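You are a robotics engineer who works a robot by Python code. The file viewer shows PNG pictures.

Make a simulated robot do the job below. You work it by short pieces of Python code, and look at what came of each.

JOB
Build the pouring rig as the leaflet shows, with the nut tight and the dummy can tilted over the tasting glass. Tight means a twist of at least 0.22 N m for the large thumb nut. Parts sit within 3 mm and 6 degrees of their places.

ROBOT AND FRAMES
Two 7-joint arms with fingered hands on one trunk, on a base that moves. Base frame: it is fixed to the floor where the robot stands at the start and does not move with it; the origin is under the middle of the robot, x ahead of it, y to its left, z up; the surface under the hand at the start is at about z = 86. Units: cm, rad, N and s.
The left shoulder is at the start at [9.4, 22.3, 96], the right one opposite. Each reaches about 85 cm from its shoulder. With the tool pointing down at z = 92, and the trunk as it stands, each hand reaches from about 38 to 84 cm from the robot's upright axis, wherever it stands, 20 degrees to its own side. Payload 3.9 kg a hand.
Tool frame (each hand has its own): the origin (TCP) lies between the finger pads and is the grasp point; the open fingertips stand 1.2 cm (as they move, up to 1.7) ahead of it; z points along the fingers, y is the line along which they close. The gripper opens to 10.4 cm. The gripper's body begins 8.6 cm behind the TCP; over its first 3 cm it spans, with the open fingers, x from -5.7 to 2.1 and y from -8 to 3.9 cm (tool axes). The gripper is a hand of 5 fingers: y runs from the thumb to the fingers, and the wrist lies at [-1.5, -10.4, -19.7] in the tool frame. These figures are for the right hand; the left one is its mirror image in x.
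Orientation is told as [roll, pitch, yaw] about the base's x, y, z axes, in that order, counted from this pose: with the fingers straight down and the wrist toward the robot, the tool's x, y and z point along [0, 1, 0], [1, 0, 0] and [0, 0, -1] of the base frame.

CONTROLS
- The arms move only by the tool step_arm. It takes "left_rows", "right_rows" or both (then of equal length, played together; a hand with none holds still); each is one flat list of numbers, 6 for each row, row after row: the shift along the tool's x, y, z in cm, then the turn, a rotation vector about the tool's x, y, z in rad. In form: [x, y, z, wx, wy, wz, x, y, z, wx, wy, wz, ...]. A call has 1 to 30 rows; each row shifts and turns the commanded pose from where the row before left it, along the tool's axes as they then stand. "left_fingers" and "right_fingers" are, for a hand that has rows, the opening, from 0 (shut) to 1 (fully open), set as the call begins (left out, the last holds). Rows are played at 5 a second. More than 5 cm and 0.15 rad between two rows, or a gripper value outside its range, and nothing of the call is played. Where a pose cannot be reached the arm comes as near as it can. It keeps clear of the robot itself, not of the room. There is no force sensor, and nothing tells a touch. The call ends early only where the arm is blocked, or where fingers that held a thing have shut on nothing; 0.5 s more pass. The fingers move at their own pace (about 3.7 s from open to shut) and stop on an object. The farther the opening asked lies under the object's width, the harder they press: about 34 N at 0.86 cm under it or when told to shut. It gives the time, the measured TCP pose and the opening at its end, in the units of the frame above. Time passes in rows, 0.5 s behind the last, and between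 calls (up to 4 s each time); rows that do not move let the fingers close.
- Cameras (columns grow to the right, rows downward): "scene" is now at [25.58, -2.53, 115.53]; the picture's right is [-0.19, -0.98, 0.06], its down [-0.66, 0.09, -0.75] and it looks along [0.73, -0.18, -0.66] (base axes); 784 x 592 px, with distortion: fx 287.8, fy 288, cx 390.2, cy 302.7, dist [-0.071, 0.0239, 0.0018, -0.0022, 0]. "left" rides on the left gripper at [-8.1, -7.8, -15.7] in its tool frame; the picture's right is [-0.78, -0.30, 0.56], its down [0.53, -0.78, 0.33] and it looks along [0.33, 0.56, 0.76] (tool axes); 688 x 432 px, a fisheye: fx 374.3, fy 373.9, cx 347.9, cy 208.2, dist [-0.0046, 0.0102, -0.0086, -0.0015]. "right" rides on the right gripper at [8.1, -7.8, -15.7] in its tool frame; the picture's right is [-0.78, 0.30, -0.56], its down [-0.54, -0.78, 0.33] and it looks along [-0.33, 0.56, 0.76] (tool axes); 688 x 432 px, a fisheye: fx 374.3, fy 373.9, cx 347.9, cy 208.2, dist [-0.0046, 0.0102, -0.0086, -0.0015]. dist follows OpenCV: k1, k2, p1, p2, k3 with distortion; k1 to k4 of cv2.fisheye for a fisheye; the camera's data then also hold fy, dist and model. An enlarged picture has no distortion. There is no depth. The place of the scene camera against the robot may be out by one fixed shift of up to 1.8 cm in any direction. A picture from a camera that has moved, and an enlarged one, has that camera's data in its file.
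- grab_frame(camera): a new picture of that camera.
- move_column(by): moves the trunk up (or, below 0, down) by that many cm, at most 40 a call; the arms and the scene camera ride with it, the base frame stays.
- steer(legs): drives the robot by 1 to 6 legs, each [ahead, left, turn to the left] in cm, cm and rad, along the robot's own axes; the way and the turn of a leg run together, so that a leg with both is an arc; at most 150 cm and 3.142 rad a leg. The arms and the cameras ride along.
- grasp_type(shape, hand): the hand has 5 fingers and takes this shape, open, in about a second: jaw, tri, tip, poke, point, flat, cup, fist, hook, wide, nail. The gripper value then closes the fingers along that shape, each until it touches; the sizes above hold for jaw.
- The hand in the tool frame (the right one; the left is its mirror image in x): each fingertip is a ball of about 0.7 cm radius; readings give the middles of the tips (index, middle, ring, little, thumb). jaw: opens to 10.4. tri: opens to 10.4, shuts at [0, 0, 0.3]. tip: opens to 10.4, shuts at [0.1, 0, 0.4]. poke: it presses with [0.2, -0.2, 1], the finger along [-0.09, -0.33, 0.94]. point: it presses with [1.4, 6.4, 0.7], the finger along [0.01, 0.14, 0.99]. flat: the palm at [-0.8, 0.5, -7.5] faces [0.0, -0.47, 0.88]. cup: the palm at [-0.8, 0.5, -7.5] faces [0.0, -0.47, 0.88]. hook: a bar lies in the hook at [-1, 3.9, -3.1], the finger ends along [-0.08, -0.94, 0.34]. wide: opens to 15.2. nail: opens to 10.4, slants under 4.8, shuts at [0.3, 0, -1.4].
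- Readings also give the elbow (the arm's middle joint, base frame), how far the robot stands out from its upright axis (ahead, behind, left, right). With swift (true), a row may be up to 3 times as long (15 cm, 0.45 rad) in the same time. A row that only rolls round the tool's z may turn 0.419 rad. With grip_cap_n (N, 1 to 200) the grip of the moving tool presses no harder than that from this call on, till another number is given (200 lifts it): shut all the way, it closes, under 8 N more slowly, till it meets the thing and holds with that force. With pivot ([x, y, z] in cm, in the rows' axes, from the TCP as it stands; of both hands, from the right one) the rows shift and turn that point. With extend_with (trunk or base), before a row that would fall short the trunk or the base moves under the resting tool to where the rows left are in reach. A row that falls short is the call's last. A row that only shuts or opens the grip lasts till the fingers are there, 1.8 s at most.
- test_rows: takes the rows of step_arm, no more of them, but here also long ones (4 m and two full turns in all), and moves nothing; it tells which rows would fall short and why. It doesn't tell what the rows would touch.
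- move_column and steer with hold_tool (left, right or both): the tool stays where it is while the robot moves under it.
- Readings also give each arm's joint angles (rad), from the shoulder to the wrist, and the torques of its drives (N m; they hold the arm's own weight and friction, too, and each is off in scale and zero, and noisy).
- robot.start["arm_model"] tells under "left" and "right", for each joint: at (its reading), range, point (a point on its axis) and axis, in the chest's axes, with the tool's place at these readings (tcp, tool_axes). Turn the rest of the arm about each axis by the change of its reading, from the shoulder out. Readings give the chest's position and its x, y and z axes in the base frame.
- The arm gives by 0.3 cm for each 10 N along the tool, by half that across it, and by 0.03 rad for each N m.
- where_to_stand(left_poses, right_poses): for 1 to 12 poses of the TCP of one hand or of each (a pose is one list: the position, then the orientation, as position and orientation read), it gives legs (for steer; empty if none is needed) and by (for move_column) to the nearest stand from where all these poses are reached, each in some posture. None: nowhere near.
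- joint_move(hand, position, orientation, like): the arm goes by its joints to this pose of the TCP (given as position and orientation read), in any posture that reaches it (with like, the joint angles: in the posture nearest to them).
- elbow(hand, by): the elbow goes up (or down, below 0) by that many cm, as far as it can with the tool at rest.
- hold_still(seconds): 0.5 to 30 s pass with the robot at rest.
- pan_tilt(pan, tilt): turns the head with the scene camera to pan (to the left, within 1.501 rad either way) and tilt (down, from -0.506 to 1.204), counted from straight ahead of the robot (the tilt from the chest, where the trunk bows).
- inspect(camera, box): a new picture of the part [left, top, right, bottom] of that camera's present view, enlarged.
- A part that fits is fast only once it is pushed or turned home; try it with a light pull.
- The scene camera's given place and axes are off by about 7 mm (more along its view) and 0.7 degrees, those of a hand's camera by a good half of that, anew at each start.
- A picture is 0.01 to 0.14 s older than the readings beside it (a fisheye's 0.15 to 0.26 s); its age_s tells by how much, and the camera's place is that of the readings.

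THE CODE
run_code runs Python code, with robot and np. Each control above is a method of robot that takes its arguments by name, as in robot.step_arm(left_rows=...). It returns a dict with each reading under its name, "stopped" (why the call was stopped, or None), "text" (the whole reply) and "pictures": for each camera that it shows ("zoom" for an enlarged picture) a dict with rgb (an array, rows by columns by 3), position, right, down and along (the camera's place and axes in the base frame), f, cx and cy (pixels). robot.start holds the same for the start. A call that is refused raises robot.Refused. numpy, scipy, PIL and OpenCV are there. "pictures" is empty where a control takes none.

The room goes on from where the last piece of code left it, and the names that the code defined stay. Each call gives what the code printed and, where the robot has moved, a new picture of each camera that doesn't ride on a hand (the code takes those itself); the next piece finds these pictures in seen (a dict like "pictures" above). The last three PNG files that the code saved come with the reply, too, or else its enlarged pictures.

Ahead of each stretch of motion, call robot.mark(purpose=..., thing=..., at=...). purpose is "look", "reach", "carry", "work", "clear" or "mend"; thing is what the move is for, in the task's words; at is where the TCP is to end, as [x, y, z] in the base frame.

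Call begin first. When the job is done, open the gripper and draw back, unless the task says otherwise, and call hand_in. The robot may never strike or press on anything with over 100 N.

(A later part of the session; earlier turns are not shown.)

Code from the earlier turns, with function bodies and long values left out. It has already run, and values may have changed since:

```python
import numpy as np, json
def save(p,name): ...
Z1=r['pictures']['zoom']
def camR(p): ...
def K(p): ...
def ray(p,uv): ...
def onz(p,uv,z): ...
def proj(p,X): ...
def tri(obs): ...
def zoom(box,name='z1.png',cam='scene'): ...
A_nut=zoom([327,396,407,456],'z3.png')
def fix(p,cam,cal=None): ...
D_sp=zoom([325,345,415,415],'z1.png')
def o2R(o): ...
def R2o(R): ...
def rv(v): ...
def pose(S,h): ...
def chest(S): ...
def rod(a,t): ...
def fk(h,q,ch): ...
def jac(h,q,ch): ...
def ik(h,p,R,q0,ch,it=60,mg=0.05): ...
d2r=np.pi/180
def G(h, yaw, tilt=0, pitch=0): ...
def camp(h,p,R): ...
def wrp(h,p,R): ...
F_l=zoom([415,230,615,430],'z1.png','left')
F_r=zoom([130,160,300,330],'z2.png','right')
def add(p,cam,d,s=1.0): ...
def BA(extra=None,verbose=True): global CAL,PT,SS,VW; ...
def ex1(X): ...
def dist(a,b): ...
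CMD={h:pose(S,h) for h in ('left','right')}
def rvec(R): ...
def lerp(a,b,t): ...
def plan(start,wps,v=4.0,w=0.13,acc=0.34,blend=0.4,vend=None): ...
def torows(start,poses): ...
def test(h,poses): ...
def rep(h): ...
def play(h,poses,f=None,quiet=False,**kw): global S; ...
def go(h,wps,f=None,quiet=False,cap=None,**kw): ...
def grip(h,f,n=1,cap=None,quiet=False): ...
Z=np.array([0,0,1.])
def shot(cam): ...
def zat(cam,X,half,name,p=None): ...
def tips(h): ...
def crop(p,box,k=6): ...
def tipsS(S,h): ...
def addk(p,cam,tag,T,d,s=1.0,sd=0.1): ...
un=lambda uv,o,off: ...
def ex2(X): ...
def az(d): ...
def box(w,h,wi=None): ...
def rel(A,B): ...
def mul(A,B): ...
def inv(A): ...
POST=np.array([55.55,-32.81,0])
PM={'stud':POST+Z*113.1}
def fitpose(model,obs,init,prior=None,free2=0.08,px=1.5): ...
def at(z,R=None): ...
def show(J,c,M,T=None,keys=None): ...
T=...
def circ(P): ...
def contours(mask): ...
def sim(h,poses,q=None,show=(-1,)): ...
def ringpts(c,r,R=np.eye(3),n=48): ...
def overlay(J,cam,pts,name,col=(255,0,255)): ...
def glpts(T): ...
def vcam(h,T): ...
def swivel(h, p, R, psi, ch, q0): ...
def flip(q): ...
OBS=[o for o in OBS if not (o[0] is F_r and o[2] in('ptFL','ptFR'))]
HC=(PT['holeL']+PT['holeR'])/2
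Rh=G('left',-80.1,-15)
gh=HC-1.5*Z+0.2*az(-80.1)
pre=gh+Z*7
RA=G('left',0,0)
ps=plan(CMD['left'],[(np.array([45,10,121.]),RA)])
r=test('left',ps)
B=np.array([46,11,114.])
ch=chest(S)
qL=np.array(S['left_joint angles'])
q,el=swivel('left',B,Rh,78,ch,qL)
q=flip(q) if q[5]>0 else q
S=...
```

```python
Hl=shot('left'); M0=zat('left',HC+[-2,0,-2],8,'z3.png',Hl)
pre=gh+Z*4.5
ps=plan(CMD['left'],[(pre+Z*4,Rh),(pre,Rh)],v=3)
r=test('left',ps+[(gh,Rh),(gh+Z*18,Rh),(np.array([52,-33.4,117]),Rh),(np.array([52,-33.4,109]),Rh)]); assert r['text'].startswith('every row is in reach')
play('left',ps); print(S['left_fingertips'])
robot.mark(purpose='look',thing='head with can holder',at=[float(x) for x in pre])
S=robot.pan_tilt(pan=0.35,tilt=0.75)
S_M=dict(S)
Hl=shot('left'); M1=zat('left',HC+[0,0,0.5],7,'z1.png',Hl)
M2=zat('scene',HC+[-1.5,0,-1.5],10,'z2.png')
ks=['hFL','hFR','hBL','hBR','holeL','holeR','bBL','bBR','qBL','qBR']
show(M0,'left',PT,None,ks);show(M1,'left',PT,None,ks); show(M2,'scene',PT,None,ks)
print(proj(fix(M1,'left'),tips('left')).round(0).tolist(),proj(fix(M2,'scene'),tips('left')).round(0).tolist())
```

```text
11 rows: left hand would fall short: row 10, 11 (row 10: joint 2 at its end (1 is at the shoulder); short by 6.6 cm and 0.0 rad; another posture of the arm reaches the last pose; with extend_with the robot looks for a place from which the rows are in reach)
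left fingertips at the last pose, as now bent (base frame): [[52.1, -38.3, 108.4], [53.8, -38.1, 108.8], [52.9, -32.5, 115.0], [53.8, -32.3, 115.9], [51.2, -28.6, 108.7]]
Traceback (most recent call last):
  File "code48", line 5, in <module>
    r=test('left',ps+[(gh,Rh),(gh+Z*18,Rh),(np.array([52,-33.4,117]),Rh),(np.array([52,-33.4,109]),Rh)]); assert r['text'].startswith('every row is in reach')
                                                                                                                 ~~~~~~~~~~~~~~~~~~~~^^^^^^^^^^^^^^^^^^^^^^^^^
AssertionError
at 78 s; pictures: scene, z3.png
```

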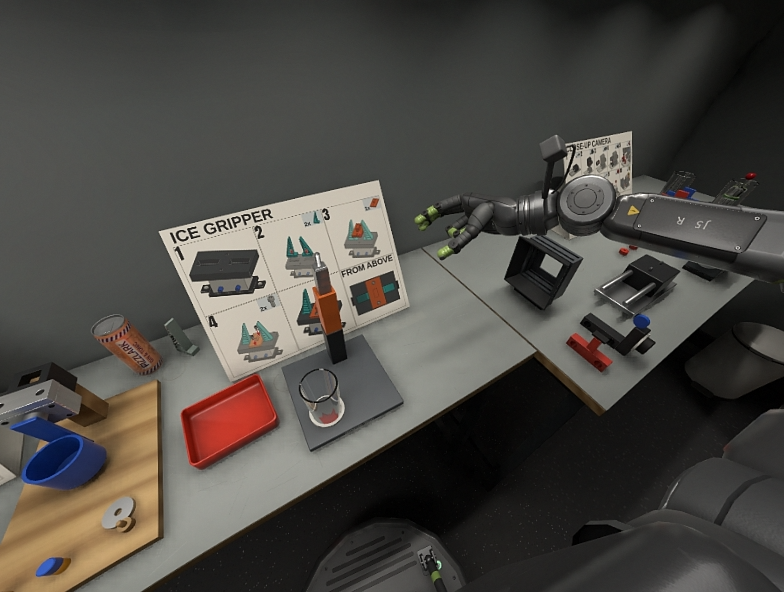

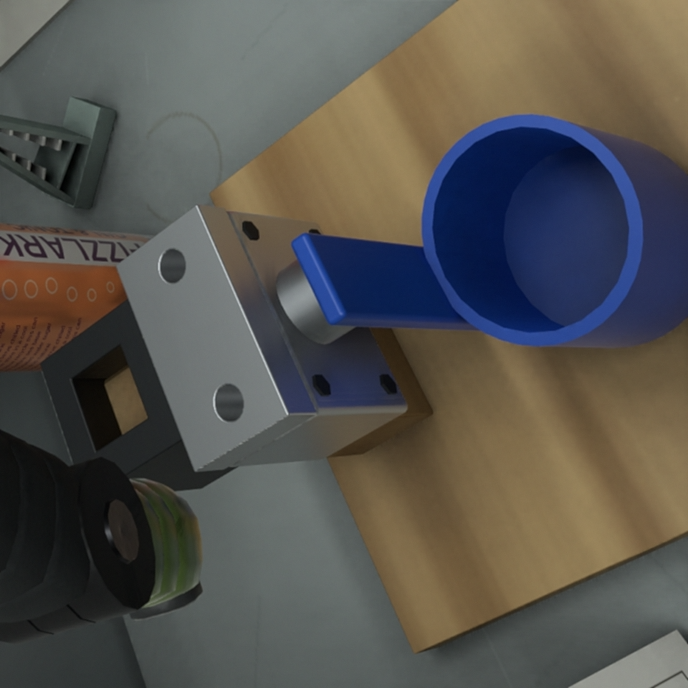

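```python
HP=np.array([52,-33.4,117.])
base=ps+[(gh,Rh)]
for via in ([(gh+Z*18,Rh),(HP+Z*1,Rh)],[(gh+Z*22,Rh),(HP+Z*8+[0,22,0],Rh),(HP+Z*1,Rh)],[(gh+Z*22,Rh),(HP+Z*8+[7,30,0],Rh),(HP+Z*1,Rh)]):
    pp=base+plan((gh,Rh),via)+[(HP-Z*8,Rh)]
    test('left',pp); o=sim('left',pp,show=range(len(base)-1,len(pp),3))
```

```text
26 rows: left hand would fall short: row 23, 24, 25, 26 (row 23: joint 2 at its end (1 is at the shoulder); short by 2.8 cm and 0.0 rad; another posture of the arm reaches the last pose; with extend_with the robot looks for a place from which the rows are in reach)
left fingertips at the last pose, as now bent (base frame): [[52.1, -38.3, 108.4], [53.8, -38.1, 108.8], [52.8, -32.5, 115.0], [53.8, -32.3, 115.9], [51.2, -28.6, 108.7]]
7 q [-0.57  1.91  0.37  1.71  2.45 -0.87 -1.53] err 0.01 elbow [ 20.  26. 127.] wrist [ 48.  20. 119.]
10 q [-0.4   1.94  0.39  1.68  2.47 -1.03 -1.43] err 0.0 elbow [ 19.  25. 129.] wrist [ 48.  20. 126.]
13 q [-0.31  2.09  0.47  1.69  2.56 -1.09 -1.27] err 0.0 elbow [ 19.  23. 134.] wrist [ 48.  15. 135.]
16 q [-0.35  2.31  0.57  1.84  2.63 -0.87 -1.06] err 0.0 elbow [ 22.  19. 139.] wrist [ 48.   3. 137.]
19 q [-0.47  2.52  0.79  1.88  2.56 -0.71 -0.76] err 0.01 elbow [ 26.  13. 142.] wrist [ 47.  -8. 137.]
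22 q [-1.09  2.52  1.62  1.86  1.78 -1.01 -0.05] err 4.74 elbow [ 34.  13. 135.] wrist [ 46. -15. 136.]
25 q [-1.1   2.52  1.66  2.02  1.48 -0.94  0.08] err 5.96 elbow [ 37.  13. 130.] wrist [ 45. -17. 127.]
27 rows: left hand would fall short: row 24, 25, 26, 27 (row 24: joint 2 at its end (1 is at the shoulder); short by 3.6 cm and 0.0 rad; another posture of the arm reaches the last pose; with extend_with the robot looks for a place from which the rows are in reach)
left fingertips at the last pose, as now bent (base frame): [[52.1, -38.3, 108.4], [53.8, -38.1, 108.8], [52.9, -32.6, 114.9], [53.8, -32.3, 115.9], [51.2, -28.6, 108.7]]
7 q [-0.57  1.91  0.37  1.71  2.45 -0.87 -1.53] err 0.01 elbow [ 20.  26. 127.] wrist [ 48.  20. 119.]
10 q [-0.4   1.94  0.39  1.68  2.47 -1.04 -1.43] err 0.0 elbow [ 19.  25. 129.] wrist [ 48.  20. 127.]
13 q [-0.28  2.09  0.48  1.56  2.59 -1.23 -1.32] err 0.0 elbow [ 19.  23. 134.] wrist [ 48.  18. 138.]
16 q [-0.26  2.28  0.58  1.68  2.68 -1.1  -1.11] err 0.0 elbow [ 20.  19. 139.] wrist [ 47.   7. 143.]
19 q [-0.31  2.51  0.68  1.78  2.76 -0.88 -0.94] err 0.0 elbow [ 22.  13. 143.] wrist [ 47.  -5. 143.]
22 q [-1.07  2.52  1.68  1.82  1.88 -1.13 -0.17] err 1.41 elbow [ 34.  13. 135.] wrist [ 46. -15. 140.]
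25 q [-0.86  2.52  1.31  1.9   1.89 -0.72 -0.02] err 8.42 elbow [ 37.  13. 130.] wrist [ 46. -16. 136.]
28 rows: left hand would fall short: row 24, 25, 26, 27, 28 (row 24: joint 2 at its end (1 is at the shoulder); short by 0.5 cm and 0.0 rad; another posture of the arm reaches the last pose; with extend_with the robot looks for a place from which the rows are in reach)
left fingertips at the last pose, as now bent (base frame): [[52.1, -38.3, 108.4], [53.8, -38.1, 108.8], [52.8, -32.5, 115.0], [53.8, -32.3, 115.9], [51.2, -28.6, 108.7]]
7 q [-0.57  1.91  0.37  1.71  2.45 -0.87 -1.53] err 0.01 elbow [ 20.  26. 127.] wrist [ 48.  20. 119.]
10 q [-0.4   1.94  0.39  1.68  2.47 -1.03 -1.43] err 0.0 elbow [ 19.  25. 129.] wrist [ 48.  20. 126.]
13 q [-0.31  2.09  0.48  1.53  2.59 -1.24 -1.35] err 0.0 elbow [ 19.  23. 134.] wrist [ 49.  19. 138.]
16 q [-0.4   2.34  0.61  1.46  2.73 -1.17 -1.24] err 0.0 elbow [ 23.  18. 139.] wrist [ 52.  10. 143.]
19 q [-0.43  2.52  0.68  1.6   2.78 -0.95 -1.06] err 0.0 elbow [ 25.  13. 142.] wrist [ 52.  -2. 143.]
22 q [-0.82  2.52  1.3   1.73  2.17 -0.97 -0.44] err 0.01 elbow [ 33.  13. 136.] wrist [ 49. -13. 140.]
25 q [-1.1   2.52  1.66  1.85  1.71 -1.01  0.02] err 8.54 elbow [ 34.  13. 135.] wrist [ 47. -15. 137.]
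at 78 s; pictures: scene
```

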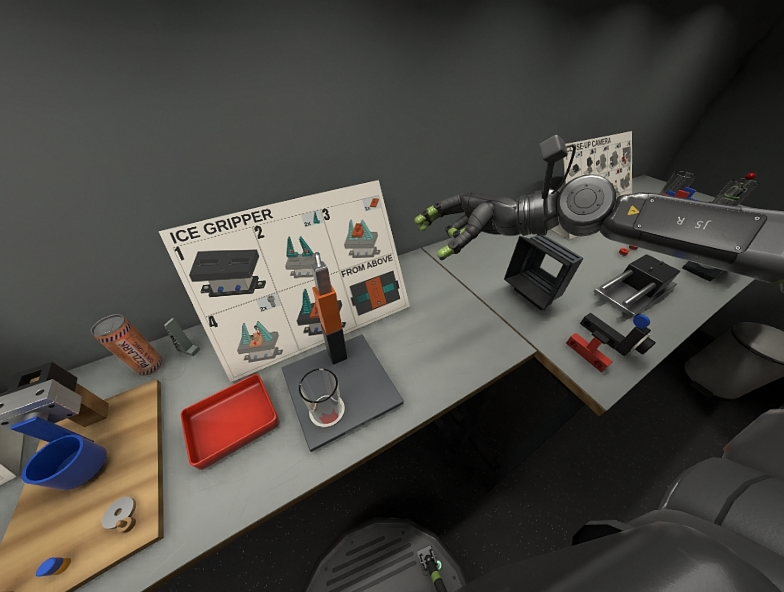

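```python
B=gh+Z*8.2; ch=chest(S); qL=np.array(S['left_joint angles'])
q,el=swivel('left',B,Rh,60,ch,np.array([0.7,1.3,-0.4,1.6,1.9,-1.6,-1.1])); print(q,el)
print([fk('left',qL+(q-qL)*t,ch)[0].round(1).tolist() for t in np.linspace(0,1,7)])
pp=plan((B,Rh),[(gh,Rh)])+plan((gh,Rh),[(gh+Z*18,Rh),(HP+Z*1,Rh)])+[(HP-Z*8,Rh)]
o=sim('left',pp,q,show=range(3,len(pp),3)); assert max(x[1] for x in o)<0.1
S=robot.joint_move(hand='left',position=B.tolist(),orientation=R2o(Rh).tolist(),like=q.tolist()); CMD['left']=(B,Rh); rep('left')
test('left',pp)
robot.mark(purpose='look',thing='head with can holder',at=[float(x) for x in B])
S=robot.pan_tilt(pan=0.35,tilt=0.75)
S_M=dict(S)
Hl=shot('left'); M1=zat('left',HC+[0,0,2.5],7.5,'z1.png',Hl)
M2=zat('scene',HC+[-1.5,0,0],11,'z2.png')
ks=['hFL','hFR','hBL','hBR','holeL','holeR','bBL','bBR','qBL','qBR']
show(M0,'left',PT,None,ks);show(M1,'left',PT,None,ks); show(M2,'scene',PT,None,ks)
print(proj(fix(M1,'left'),tips('left')).round(0).tolist(),proj(fix(M2,'scene'),tips('left')).round(0).tolist())
```

```text
[ 0.93   1.211 -0.42   1.675  1.84  -1.563 -1.077] [ 22.573  25.389 112.058]
[[45.9, 11.1, 114.0], [46.6, 12.6, 112.6], [47.5, 13.3, 111.2], [48.8, 13.3, 109.8], [50.3, 12.8, 108.6], [52.0, 11.7, 107.8], [53.9, 10.2, 107.3]]
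3 q [ 0.71  1.26 -0.42  1.71  1.84 -1.37 -1.18] err 0.0 elbow [ 20.  26. 111.] wrist [ 48.  20. 119.]
6 q [ 0.79  1.24 -0.42  1.7   1.84 -1.45 -1.14] err 0.0 elbow [ 21.  26. 111.] wrist [ 48.  20. 122.]
9 q [ 1.17  1.11 -0.44  1.65  1.82 -1.73 -0.93] err 0.0 elbow [ 26.  24. 113.] wrist [ 48.  18. 133.]
12 q [ 1.33  0.91 -0.54  1.8   1.74 -1.73 -0.6 ] err 0.0 elbow [ 32.  20. 114.] wrist [ 48.   7. 137.]
15 q [ 1.43  0.68 -0.68  1.88  1.61 -1.68 -0.32] err 0.0 elbow [ 38.  14. 115.] wrist [ 47.  -4. 137.]
18 q [ 1.53  0.4  -0.82  1.83  1.46 -1.63 -0.12] err 0.0 elbow [ 42.   6. 117.] wrist [ 47. -16. 137.]
21 q [ 1.58  0.21 -0.91  1.73  1.37 -1.59 -0.04] err 0.0 elbow [ 44.   0. 119.] wrist [ 47. -24. 137.]
left t 80.7 pos [ 53.9   10.11 107.28] err [ 0.01  -0.094 -0.041] rot err [ 2.  1. -1.] w 8.2 stopped None
  q [0.911, 1.204, -0.389, 1.677, 1.833, -1.578, -1.075] tq [9.46, 7.23, 5.39, 1.17, 0.44, 0.52, 0.26] elbow [22.66, 25.15, 111.91]
23 rows: every row is in reach
left fingertips at the last pose, as now bent (base frame): [[52.1, -38.3, 108.4], [53.8, -38.1, 108.8], [52.8, -32.5, 115.0], [53.8, -32.3, 115.9], [51.2, -28.6, 108.7]]
{'hFL': (288, 408), 'hFR': (197, 201), 'hBL': (196, 468), 'hBR': (117, 260), 'holeL': (227, 399), 'holeR': (172, 262), 'bBL': (85, 495), 'bBR': (40, 359), 'qBL': (97, 449), 'qBR': (71, 376)}
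{'hFL': (468, 385), 'hFR': (369, 194), 'hBL': (371, 445), 'hBR': (290, 254), 'holeL': (403, 378), 'holeR': (345, 252), 'bBL': (261, 473), 'bBR': (217, 349), 'qBL': (272, 430), 'qBR': (246, 363)}
{'hFL': (333, 293), 'hFR': (483, 309), 'hBL': (371, 236), 'hBR': (517, 252), 'holeL': (376, 268), 'holeR': (473, 279), 'bBL': (438, 177), 'bBR': (534, 187), 'qBL': (451, 194), 'qBR': (502, 199)}
[[169.0, 104.0], [115.0, 138.0], [-78.0, 322.0], [-152.0, 354.0], [273.0, 501.0]] [[511.0, 165.0], [534.0, 126.0], [321.0, -57.0], [323.0, -100.0], [252.0, 116.0]]
at 82 s; pictures: scene, z1.png, z2.png
```

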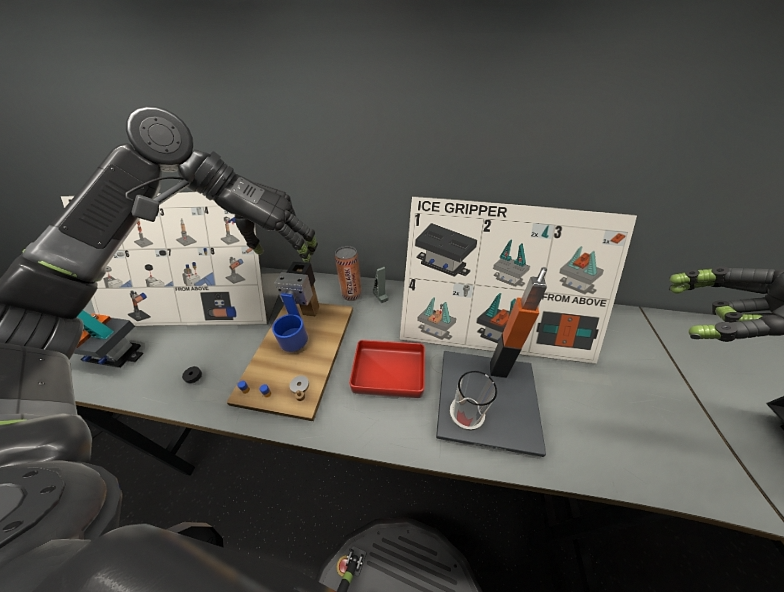

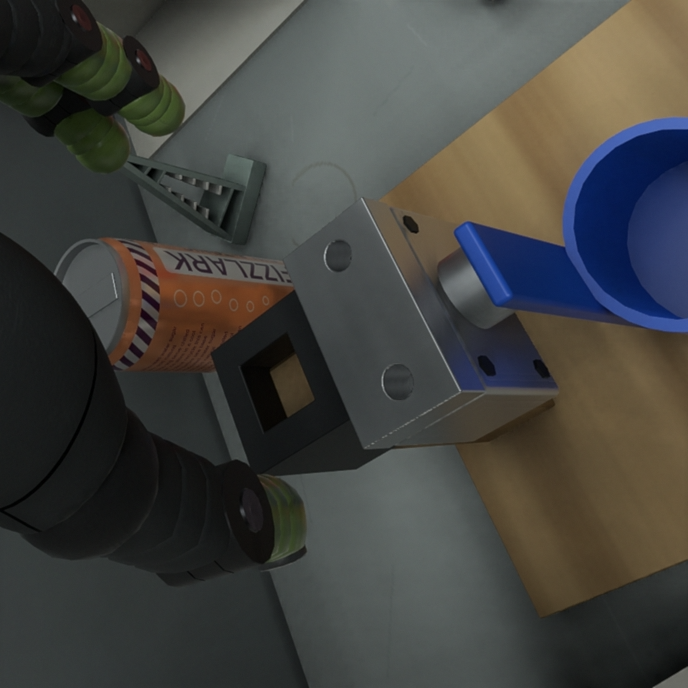

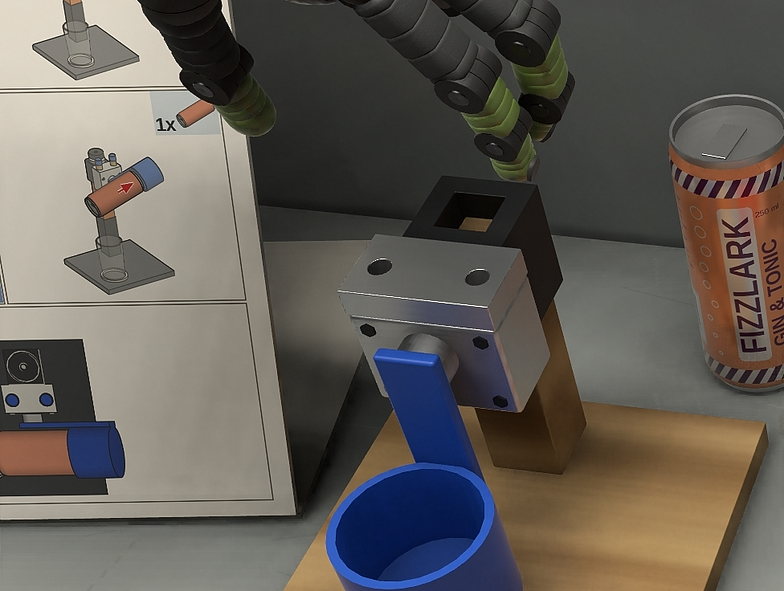

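```python
add(M0,'left',dict(hFL=(289,413),hFR=(197,205),hBL=(196,472),hBR=(116,265),holeL=(229,403),holeR=(172,266),bBR=(40,364),qBL=(96,453),qBR=(71,379),qFR=(121,343),qFL=(148,419),boardBR=(211,192),boardBL=(417,653),nTR=(250.5,230),nTL=(322,384),nBL=(388,384),hbFL=(407,409)))
add(M1,'left',dict(hFL=(461,390),hFR=(363,198),hBL=(365,449),hBR=(283,258),holeL=(398,382),holeR=(338,255.5),bBR=(210,353),qBL=(265,434),qBR=(239,366),qFR=(287,332),qFL=(315,400),boardBL=(540,618),nTR=(411,224),nTL=(487,365),nBL=(542,369),hbFL=(558,391)))
add(M2,'scene',dict(hFL=(338,291),hFR=(488,308),hBL=(375,235),hBR=(521,250),holeL=(380,266.5),holeR=(477,277.5),bBL=(442,175),bBR=(538,184),qBL=(454,192),qBR=(506,197),qFR=(487,232),qFL=(434,226),boardBR=(766,423),nTL=(368,330),nTR=(480,343),nBR=(500,401),hbFR=(520,413)))
addk(M1,'left','M',tipsS(S_M,'left'),{0:(156,106),1:(101,143)},3)
N1=zat('scene',POST+Z*108,7,'z1.png')
N2=zat('scene',[36,13,88],11,'z2.png')
N3=zat('right',POST+Z*109,6,'z3.png')
show(N1,'scene',PM); show(N3,'right',PM); show(N2,'scene',PT,None,['fit1','fit2','washer','peg'])
```

```text
{'stud': (468, 116), 'pcBL': (368, 176), 'ptBL': (383, 172), 'pcBR': (463, 186), 'ptBR': (460, 180), 'pcFR': (481, 245), 'ptFR': (475, 228), 'pcFL': (383, 234), 'ptFL': (395, 219)}
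{'stud': (243, 211), 'pcBL': (336, 237), 'ptBL': (327, 237), 'pcBR': (397, 225), 'ptBR': (376, 227), 'pcFR': (352, 305), 'ptFR': (339, 292), 'pcFL': (290, 316), 'ptFL': (289, 300)}
{'fit1': (382, 293), 'fit2': (511, 313), 'washer': (716, 288), 'peg': (709, 331)}
at 82 s; pictures: z1.png, z2.png, z3.png
```

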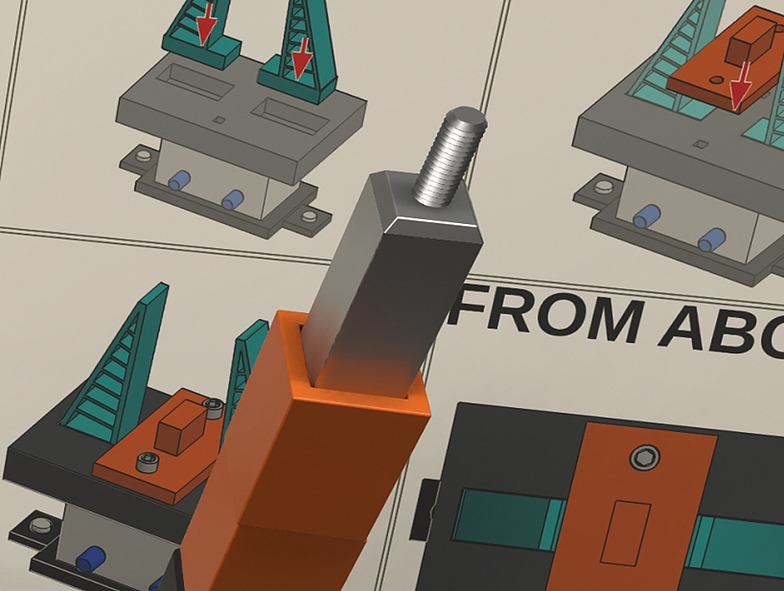

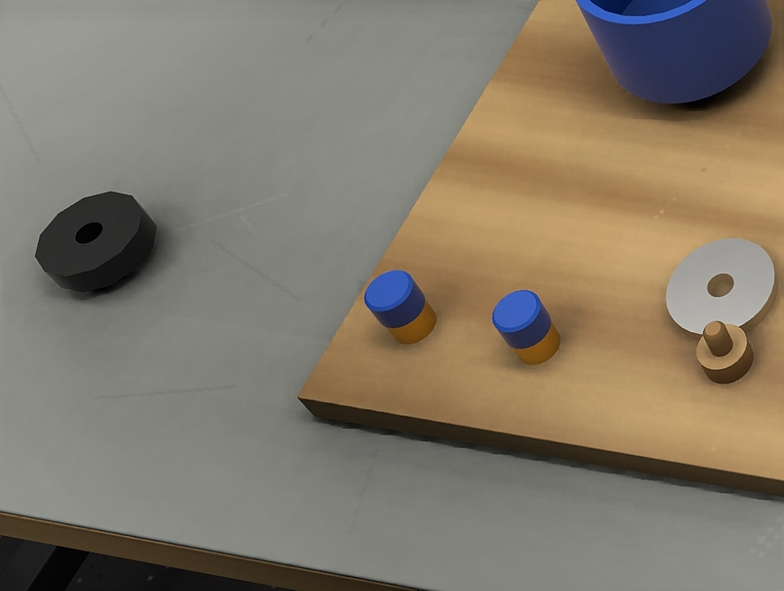

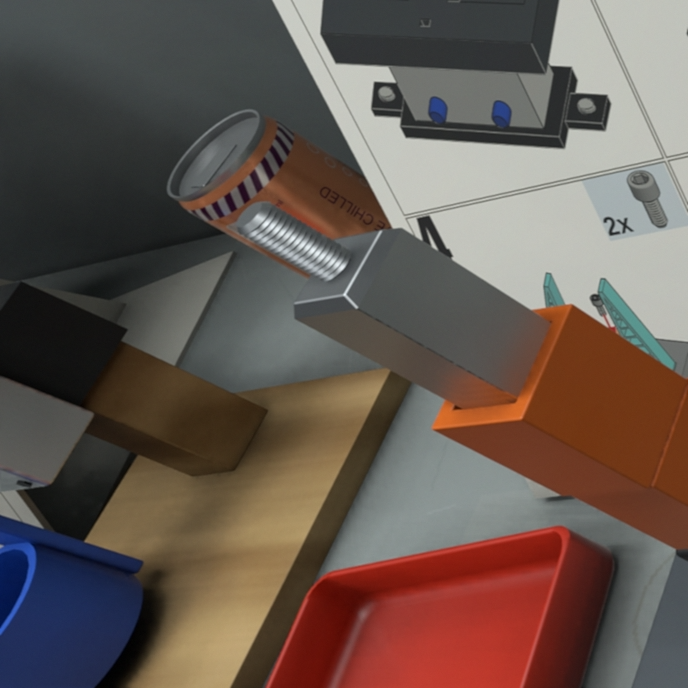

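```python
add(N1,'scene',dict(stud=(469.5,115),ptFL=(397,218),ptFR=(477,226),ptBL=(385,171),pcFL=(384.5,233),pcFR=(483,243),pcBL=(370,175),tFL=(293,400),tFR=(431,415),tBL=(276,309)))
add(N3,'right',dict(stud=(249,215),ptFR=(345,295),ptFL=(295,303),ptBR=(382,231),pcFR=(358,309),pcFL=(296,320),pcBR=(403,229),tFL=(433,429),tFR=(524,420),tBR=(571,305),boardBR=(388,368),bbBR=(127,329)))
add(N2,'scene',dict(fit1=(388,290),fit2=(516,311),washer=(720.5,285.5),peg=(714,329),nut=(89,233)))
add(A_nut,'scene',dict(nut=(382.5,264))); A_nut['stand']=0
add(M2,'scene',dict(bbBR=(563,279)))
def ex3(X):
    r=ex2(X)
    for g in (['bBL','bBR','qBL','qBR','qFL','qFR'],['tFL','tFR']):
        z=np.array([X[k][2] for k in g]); r+=list((z-z.mean())/0.03)
    return r
BA(ex3,['h','b','q','n','stud','pc','pt','fit','washer','t','peg'])
QC=np.mean([PT['q'+k] for k in('BL','BR','FL','FR')],0)
for a,b in (('hFL','hFR'),('hBL','hBR'),('bBL','bBR'),('holeL','holeR'),('nTL','nTR'),('qBL','qBR')): dist(a,b)
RH0=rv(Z*9.8*d2r)
HM={k:RH0.T@(PT[k]-QC) for k in ['hFL','hFR','hBL','hBR','holeL','holeR','bBL','bBR','qBL','qBR','qFL','qFR','nTL','nTR','nBL','hbFL','bbBR']}
for k,v in HM.items(): print(k,v)
print(QC)
```

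```text
rms 0.73 worst [('plFL', 'scene', 0, 3.6), ('stud', 'right', 26, 3.3), ('s1d', 'scene', 90, 2.4), ('plBL', 'scene', 2, 2.0), ('s1d', 'right', 135, 1.9)]
scene [-0.594  0.166  0.141] [1.155 0.522 1.57 ] sd [0.077 0.194 0.108] [1.021 1.137 0.978]
left [ 0.198  0.219 -0.527] [ 0.989 -1.48   3.941] sd [0.075 0.076 0.108] [1.978 1.865 1.802]
right [ 0.528  0.218 -0.627] [-4.763  4.417 -1.493] sd [0.073 0.066 0.086] [1.374 1.358 1.445]
shift [-0.259 -0.119 -0.683] stand [[ 0.115 -0.018 -0.   ]] [0.053 0.069 0.001]
bBL [ 59.255  13.38  100.489] [0.07 0.06 0.06]
bBR [ 59.947   9.471 100.492] [0.07 0.05 0.06]
bbBR [60.125  9.578 95.488] [0.11 0.12 0.12]
boardBL [59.29  18.969 87.331] [0.08 0.07 0.08]
boardBR [62.229  2.242 87.348] [0.07 0.05 0.08]
fit1 [35.143 12.207 89.681] [0.08 0.08 0.11]
fit2 [35.947  7.762 89.67 ] [0.08 0.07 0.11]
hBL [ 55.105  13.583 100.605] [0.07 0.06 0.06]
hBR [ 56.098   7.848 100.608] [0.06 0.05 0.06]
hFL [ 51.905  12.973 100.575] [0.07 0.05 0.06]
hFR [ 52.927   7.334 100.559] [0.06 0.05 0.06]
hbFL [52.088 12.975 95.152] [0.2  0.08 0.36]
holeL [ 53.56   12.29  100.591] [0.07 0.05 0.06]
holeR [ 54.218   8.547 100.597] [0.06 0.05 0.06]
nBL [51.986 12.358 95.832] [0.2  0.08 0.35]
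nTL [51.969 12.305 98.806] [0.07 0.06 0.08]
nTR [52.739  7.985 98.809] [0.07 0.05 0.08]
nut [34.142 25.332 87.579] [0.12 0.18 0.24]
pcBL [ 56.384 -31.641 110.52 ] [0.06 0.05 0.06]
pcFL [ 54.459 -31.949 110.52 ] [0.06 0.05 0.05]
pcFR [ 54.764 -33.89  110.515] [0.06 0.05 0.05]
peg [37.582  1.428 89.495] [0.07 0.06 0.1 ]
ptBL [ 56.248 -31.863 110.8  ] [0.06 0.05 0.05]
ptBR [ 56.481 -33.442 110.811] [0.06 0.05 0.06]
ptFL [ 54.691 -32.107 110.802] [0.06 0.05 0.05]
ptFR [ 54.922 -33.668 110.807] [0.06 0.05 0.05]
qBL [ 58.495  12.328 100.475] [0.07 0.05 0.06]
qBR [ 58.866  10.225 100.484] [0.07 0.05 0.06]
qFL [ 56.409  11.941 100.464] [0.07 0.06 0.07]
qFR [ 56.765   9.84  100.457] [0.07 0.05 0.07]
stud [ 55.573 -32.764 113.023] [0.06 0.05 0.05]
tFL [ 53.851 -31.49  105.851] [0.06 0.06 0.06]
tFR [ 54.308 -34.428 105.857] [0.07 0.06 0.06]
washer [39.611  2.901 87.961] [0.08 0.06 0.1 ]
hFL hFR 5.731 -79.7
hBL hBR 5.82 -80.2
bBL bBR 3.97 -80.0
holeL holeR 3.801 -80.0
nTL nTR 4.388 -79.9
qBL qBR 2.135 -80.0
hFL [-5.324  2.836  0.105]
hFR [-5.277 -2.894  0.089]
hBL [-2.066  2.893  0.135]
hBR [-2.064 -2.927  0.138]
holeL [-3.809  1.882  0.121]
holeR [-3.798 -1.919  0.127]
bBL [1.989 1.987 0.019]
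bBR [ 2.005 -1.983  0.022]
qBL [1.061 1.08  0.005]
qBR [ 1.068 -1.056  0.014]
qFL [-1.061  1.054 -0.006]
qFR [-1.067 -1.078 -0.013]
nTL [-5.374  2.168 -1.664]
nTR [-5.35  -2.22  -1.661]
nBL [-5.348  2.217 -4.638]
hbFL [-5.143  2.808 -5.318]
bbBR [ 2.199 -1.908 -4.982]
[ 57.634  11.084 100.47 ]
at 82 s; pictures: none, as the robot has not moved
```

```python
POST=np.array([55.578,-32.767,0]); YAW=8.8; RP=rv(Z*YAW*d2r)
PM={'stud':POST+Z*113.02}
for k,(sx,sy) in dict(BL=(1,1),BR=(1,-1),FR=(-1,-1),FL=(-1,1)).items():
    PM['pc'+k]=POST+RP@[sx*.98,sy*.98,110.52]; PM['pt'+k]=POST+RP@[sx*.79,sy*.79,110.805]
HC=(PT['holeL']+PT['holeR'])/2
gh=HC-1.7*Z+0.22*az(-80.1)+0.1*az(9.9)
robot.mark(purpose='reach',thing='head with can holder',at=[float(x) for x in gh])
assert not go('left',[(gh,Rh)],v=2.2,quiet=True)
grip('left',0,2,cap=26); print(S['left_fingertips'])
Hl=shot('left'); J1=zat('left',HC+[0,0,-1],6.5,'z1.png',Hl)
J2=zat('scene',HC+[-1.5,0,-2],9,'z2.png')
Tp=(QC,RH0); show(J1,'left',HM,Tp); show(J2,'scene',HM,Tp)
```

```text
left t 86.3 pos [54.11 10.26 98.73] err [ 0.085  0.041 -0.164] rot err [ 2.  1. -1.] w 4.64 stopped None
  q [0.651, 1.237, -0.38, 1.703, 1.813, -1.37, -1.199] tq [9.49, 8.97, 6.09, 2.09, 0.66, 0.76, 0.26] elbow [19.96, 25.56, 110.12]
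[[-0.82, 3.2, 0.41], [0.87, 3.14, 0.45], [2.49, -0.58, -6.48], [3.61, -0.75, -6.86], [0.0, -3.47, 0.27]]
{'hFL': (403, 406), 'hFR': (317, 160), 'hBL': (300, 483), 'hBR': (237, 240), 'holeL': (338, 396), 'holeR': (289, 235), 'bBL': (195, 517), 'bBR': (165, 361), 'qBL': (208, 461), 'qBR': (191, 376), 'qFL': (258, 419), 'qFR': (237, 332), 'nTL': (458, 372), 'nTR': (388, 195), 'nBL': (550, 378), 'hbFL': (573, 407), 'bbBR': (315, 371)}
{'hFL': (298, 238), 'hFR': (486, 258), 'hBL': (345, 167), 'hBR': (528, 186), 'holeL': (351, 208), 'holeR': (474, 220), 'bBL': (430, 93), 'bBR': (549, 105), 'qBL': (445, 114), 'qBR': (510, 120), 'qFL': (418, 156), 'qFR': (484, 163), 'nTL': (336, 287), 'nTR': (477, 302), 'nBL': (362, 358), 'hbFL': (353, 367), 'bbBR': (580, 223)}
at 86 s; pictures: scene, z1.png, z2.png
```

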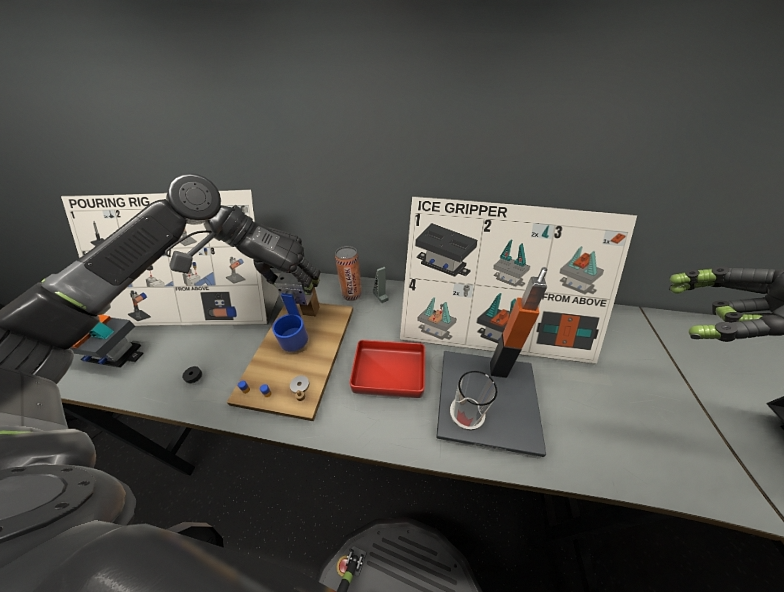

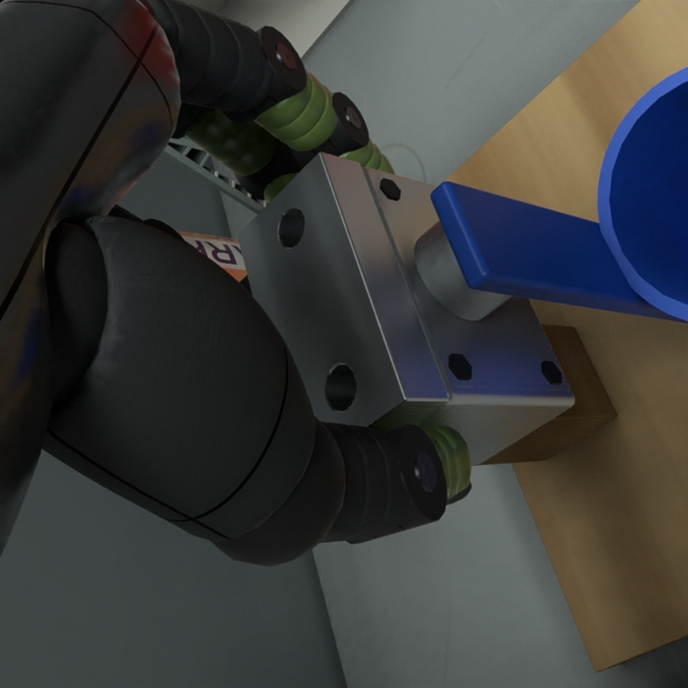

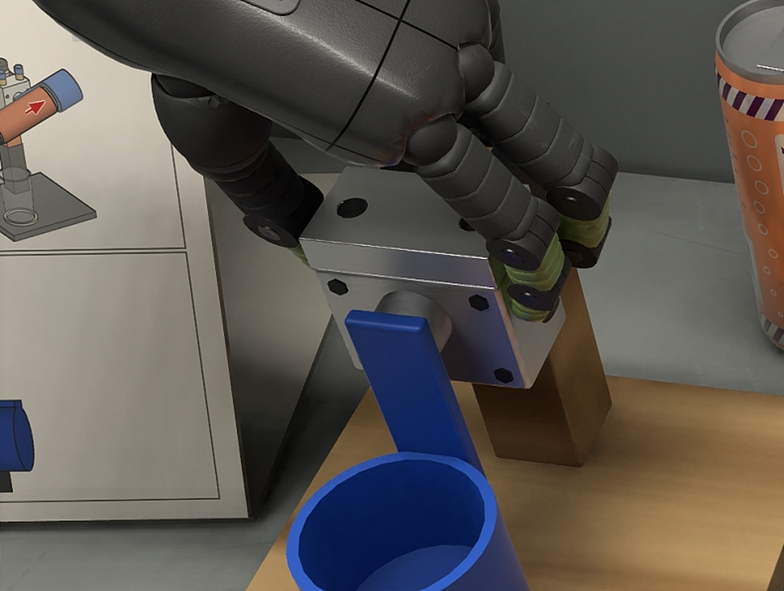

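```python
INH=rel(CMD['left'],(QC,RH0))
def atl(z,R=None): return mul((POST+Z*z,RP if R is None else R),inv(INH))
robot.mark(purpose='carry',thing='head with can holder',at=[float(x) for x in atl(110.85)[0]])
go('left',[(gh+Z*6,Rh)],v=1.2,acc=0.4); print(S['left_fingertips'])
Tp=mul(CMD['left'],INH)
Hl=shot('left'); J1=zat('left',HC+[0,0,5],6.5,'z1.png',Hl)
J2=zat('scene',HC+[-1.5,0,-1],11,'z2.png')
show(J1,'left',HM,Tp); show(J2,'scene',HM,Tp)
```

```text
left t 88.5 pos [ 54.18  10.18 104.88] err [ 0.155 -0.039 -0.014] rot err [-0.  1. -1.] w 4.52 stopped None
  q [0.827, 1.21, -0.372, 1.689, 1.822, -1.524, -1.107] tq [10.14, 8.8, 7.14, 1.68, 0.72, 0.95, 0.21] elbow [21.86, 25.33, 111.04]
[[-0.82, 3.2, 0.41], [0.87, 3.14, 0.45], [2.5, -0.43, -6.66], [3.73, -0.6, -7.12], [0.0, -3.47, 0.27]]
{'hFL': (403, 405), 'hFR': (317, 160), 'hBL': (300, 483), 'hBR': (237, 240), 'holeL': (338, 395), 'holeR': (289, 235), 'bBL': (194, 516), 'bBR': (164, 360), 'qBL': (207, 461), 'qBR': (190, 376), 'qFL': (258, 418), 'qFR': (237, 331), 'nTL': (458, 372), 'nTR': (387, 195), 'nBL': (548, 378), 'hbFL': (571, 407), 'bbBR': (313, 371)}
{'hFL': (269, 134), 'hFR': (433, 150), 'hBL': (312, 78), 'hBR': (472, 93), 'holeL': (317, 110), 'holeR': (423, 120), 'bBL': (388, 20), 'bBR': (493, 29), 'qBL': (401, 36), 'qBR': (458, 41), 'qFL': (376, 70), 'qFR': (434, 75), 'nTL': (303, 180), 'nTR': (426, 192), 'nBL': (328, 247), 'hbFL': (321, 257), 'bbBR': (522, 140)}
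at 89 s; pictures: scene, z1.png, z2.png
```

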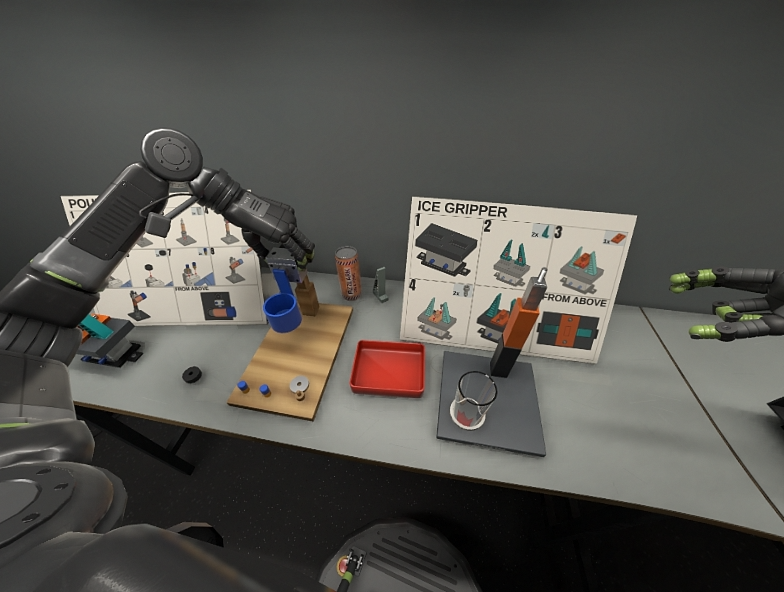

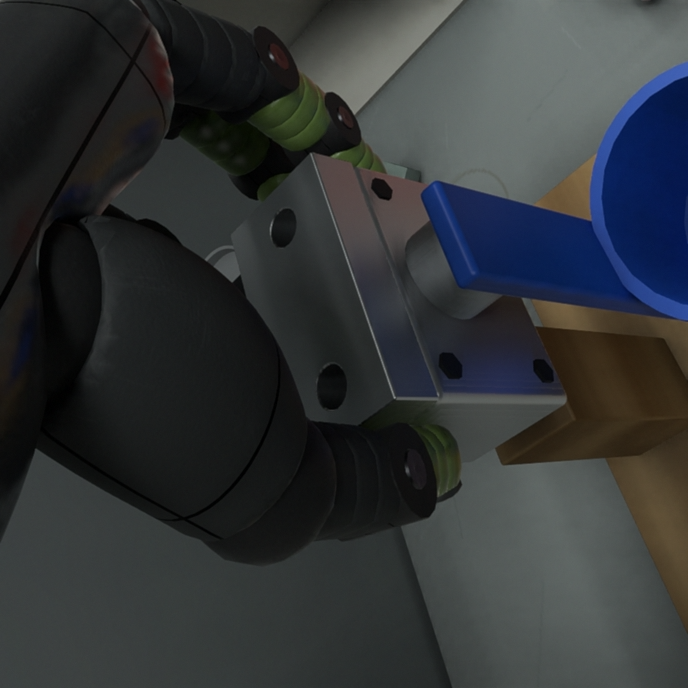

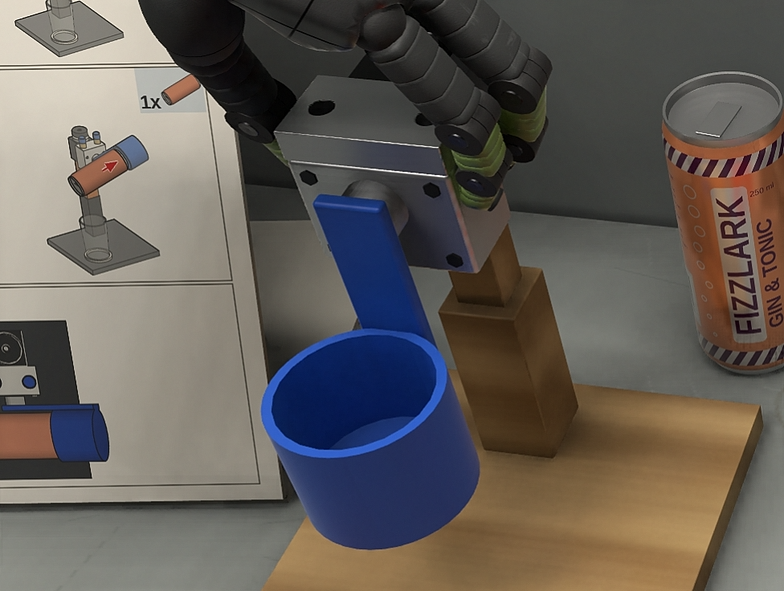

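```python
hov=atl(118.9)
ps=plan(CMD['left'],[(gh+Z*20+[-1,-10,0],Rh),(hov[0]+Z*4+[0,3,0],hov[1]),(hov[0]+Z*2,hov[1]),hov],v=3.6,acc=0.25)
r=test('left',ps+[atl(110.8)]); assert r['text'].startswith('every row is in reach')
play('left',ps); print(S['left_fingertips'])
Tp=mul(CMD['left'],INH)
J1=zat('left',POST+[-3,0,112],8,'z1.png')
J2=zat('scene',POST+[-3,0,112],10,'z2.png')
J3=zat('right',POST+[-2,0,113.3],8,'z3.png')
for J,c in ((J1,'left'),(J2,'scene'),(J3,'right')): print(c); show(J,c,HM,Tp); show(J,c,{**PM,**PT},None,['stud','pcFL','pcFR','tFL','tFR','slFL','slFR'])
```

```text
19 rows: every row is in reach
left fingertips at the last pose, as now bent (base frame): [[51.8, -36.8, 108.6], [53.4, -36.6, 109.1], [52.6, -33.1, 116.2], [53.6, -32.8, 117.0], [51.5, -30.1, 108.9]]
left t 93.3 pos [ 51.99 -33.53 117.42] err [0.035 0.039 0.096] rot err [2. 1. 2.] w 4.51 stopped None
  q [1.573, 0.218, -0.908, 1.745, 1.374, -1.585, -0.051] tq [15.49, 0.32, 6.64, 0.57, -0.56, 1.11, 0.22] elbow [44.33, 0.47, 118.53]
[[-0.82, 3.2, 0.41], [0.87, 3.14, 0.45], [2.5, -0.43, -6.66], [3.73, -0.6, -7.12], [0.08, -3.53, 0.32]]
left
{'hFL': (208, 337), 'hFR': (125, 103), 'hBL': (109, 412), 'hBR': (48, 180), 'holeL': (146, 328), 'holeR': (98, 174), 'bBL': (8, 444), 'bBR': (-21, 295), 'qBL': (20, 391), 'qBR': (3, 310), 'qFL': (68, 350), 'qFR': (48, 267), 'nTL': (260, 306), 'nTR': (192, 136), 'nBL': (346, 311), 'hbFL': (368, 339), 'bbBR': (121, 305)}
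{'stud': (207, 330), 'pcFL': (299, 345), 'pcFR': (274, 285), 'tFL': (409, 352), 'tFR': (369, 271), 'slFL': (623, 346), 'slFR': (587, 288)}
scene
{'hFL': (396, 147), 'hFR': (631, 168), 'hBL': (372, 82), 'hBR': (594, 100), 'holeL': (423, 119), 'holeR': (573, 132), 'bBL': (378, 19), 'bBR': (517, 29), 'qBL': (416, 37), 'qBR': (492, 42), 'qFL': (432, 74), 'qFR': (511, 80), 'nTL': (398, 205), 'nTR': (571, 221), 'nBL': (358, 286), 'hbFL': (328, 297), 'bbBR': (446, 162)}
{'stud': (388, 217), 'pcFL': (336, 290), 'pcFR': (397, 297), 'tFL': (279, 394), 'tFR': (365, 405), 'slFL': (163, 660), 'slFR': (228, 671)}
right
{'hFL': (144, 309), 'hFR': (252, 285), 'hBL': (233, 216), 'hBR': (338, 185), 'holeL': (204, 259), 'holeR': (273, 241), 'bBL': (342, 119), 'bBR': (411, 95), 'qBL': (339, 134), 'qBR': (376, 121), 'qFL': (293, 183), 'qFR': (331, 172), 'nTL': (224, 334), 'nTR': (306, 319), 'nBL': (326, 371), 'hbFL': (341, 374), 'bbBR': (536, 176)}
{'stud': (492, 243), 'pcFL': (517, 298), 'pcFR': (550, 293), 'tFL': (591, 357), 'tFR': (639, 351), 'slFL': (819, 469), 'slFR': (858, 469)}
at 93 s; pictures: scene, z1.png, z2.png, z3.png
```

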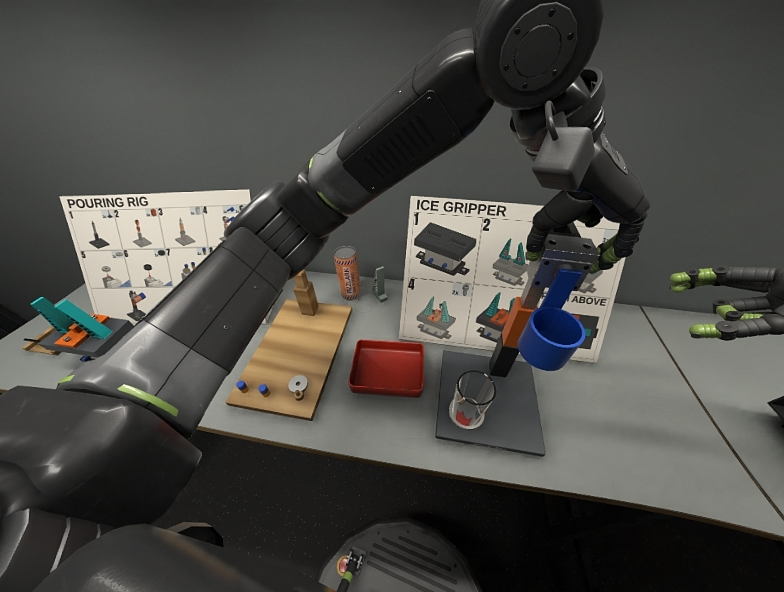

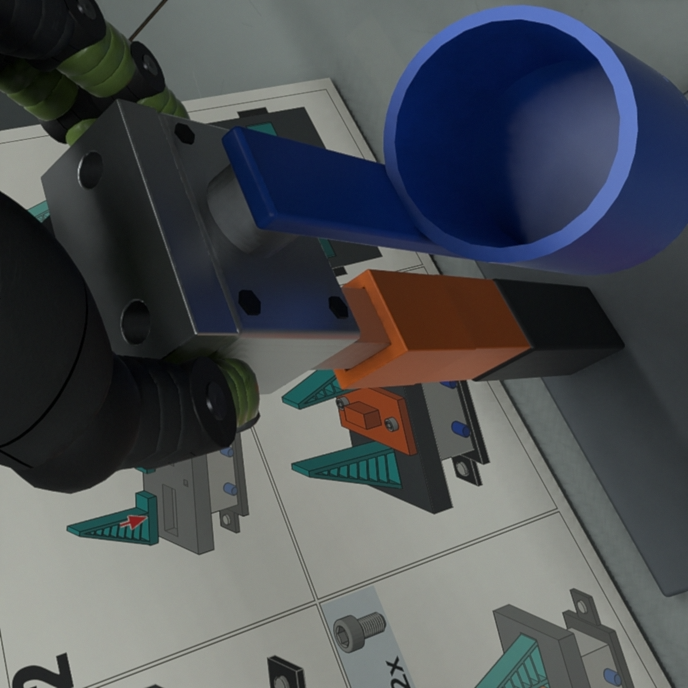

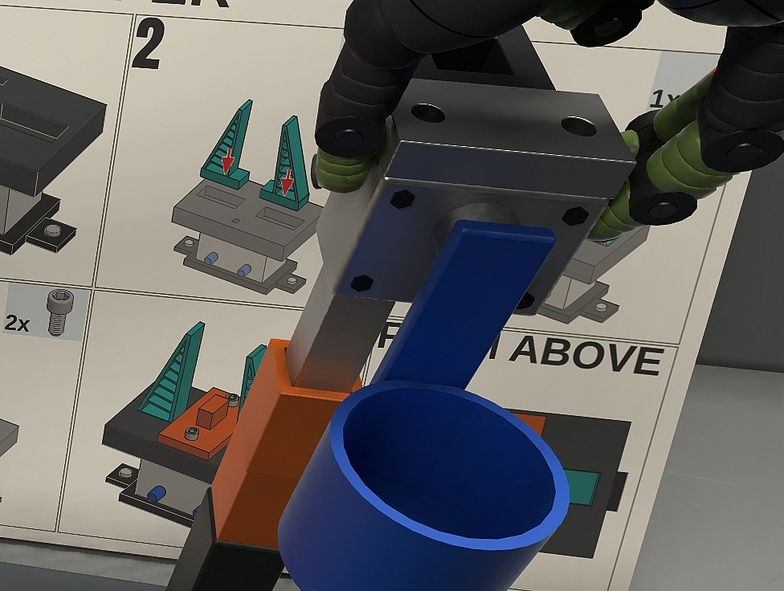

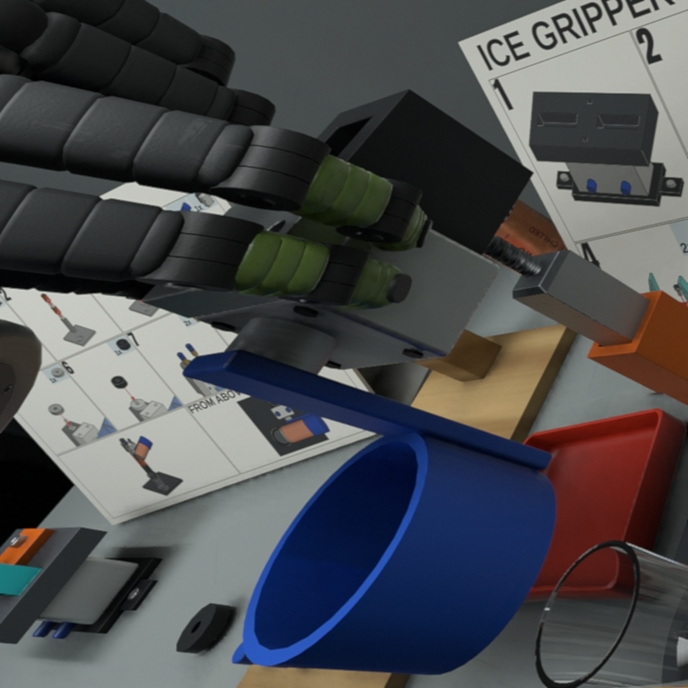

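```python
T=fitpose(HM,[(J1,'left',dict(hFL=(196,333),hFR=(116,99),hBR=(40,175),holeL=(135,322),holeR=(90,170.5),nTL=(249.5,302),nTR=(184,133),nBL=(338,307),tFL=(407,349),tFR=(369,269),slFL=(624,345),slFR=(588,287))),
 (J2,'scene',dict(hFL=(400,141),hFR=(635,162),hBR=(598,94),holeL=(428,113),holeR=(578,126.5),bBR=(520,24),qFR=(513,74),nTL=(403,199),nTR=(575,216),nBL=(362,283),tFL=(279,393),tBL=(272,338))),
 (J3,'right',dict(bBR=(409,90),bbBR=(532,171),hFL=(143,301),nTR=(307,311),pcFL=(513,295),pcFR=(547,289),tFL=(587,355),tFR=(637,349),tBR=(662,291)))],Tp)
print('bottom',T[0]+T[1]@[0,0,-5]-POST)
```

```text
Traceback (most recent call last):
  File "code56", line 2, in <module>
    T=fitpose(HM,[(J1,'left',dict(hFL=(196,333),hFR=(116,99),hBR=(40,175),holeL=(135,322),holeR=(90,170.5),nTL=(249.5,302),nTR=(184,133),nBL=(338,307),tFL=(407,349),tFR=(369,269),slFL=(624,345),slFR=(588,287))),
  File "code27", line 12, in fitpose
    s=least_squares(res,np.zeros(6+3*len(obs))); x=s.x; sd=np.sqrt(np.diag(np.linalg.inv(s.jac.T@s.jac)))
  File "code27", line 8, in res
    r+=list((proj(q,np.array([t+R@model[k] if k in model else KP[k] for k in d]))-np.array(list(d.values()))).ravel()/px)
                                                              ~~^^^
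KeyError: 'tBL'
at 93 s; pictures: none, as the robot has not moved
```

```python
PM['tBL']=onz(fix(N1,'scene'),(276,309),105.85); PM['tBR']=PT['tFR']+PM['tBL']-PT['tFL']
T=fitpose(HM,[(J1,'left',dict(hFL=(196,333),hFR=(116,99),hBR=(40,175),holeL=(135,322),holeR=(90,170.5),nTL=(249.5,302),nTR=(184,133),nBL=(338,307),tFL=(407,349),tFR=(369,269),slFL=(624,345),slFR=(588,287))),
 (J2,'scene',dict(hFL=(400,141),hFR=(635,162),hBR=(598,94),holeL=(428,113),holeR=(578,126.5),bBR=(520,24),qFR=(513,74),nTL=(403,199),nTR=(575,216),nBL=(362,283),tFL=(279,393),tBL=(272,338))),
 (J3,'right',dict(bBR=(409,90),bbBR=(532,171),hFL=(143,301),nTR=(307,311),pcFL=(513,295),pcFR=(547,289),tFL=(587,355),tFR=(637,349),tBR=(662,291)))],Tp)
print('bottom',T[0]+T[1]@[0,0,-5]-POST)
```

```text
fit [ 55.733 -32.833 118.974] rpy deg [ 0.23 -0.01  8.95] rms 0.72 max 2.8 cam offs [-0.05 -0.06  0.07 -0.01 -0.    0.03  0.02  0.16  0.06] sd [0.03 0.03 0.03] [0.2 0.2 0.2]
bottom [  0.154  -0.045 113.974]
at 93 s; pictures: none, as the robot has not moved
```

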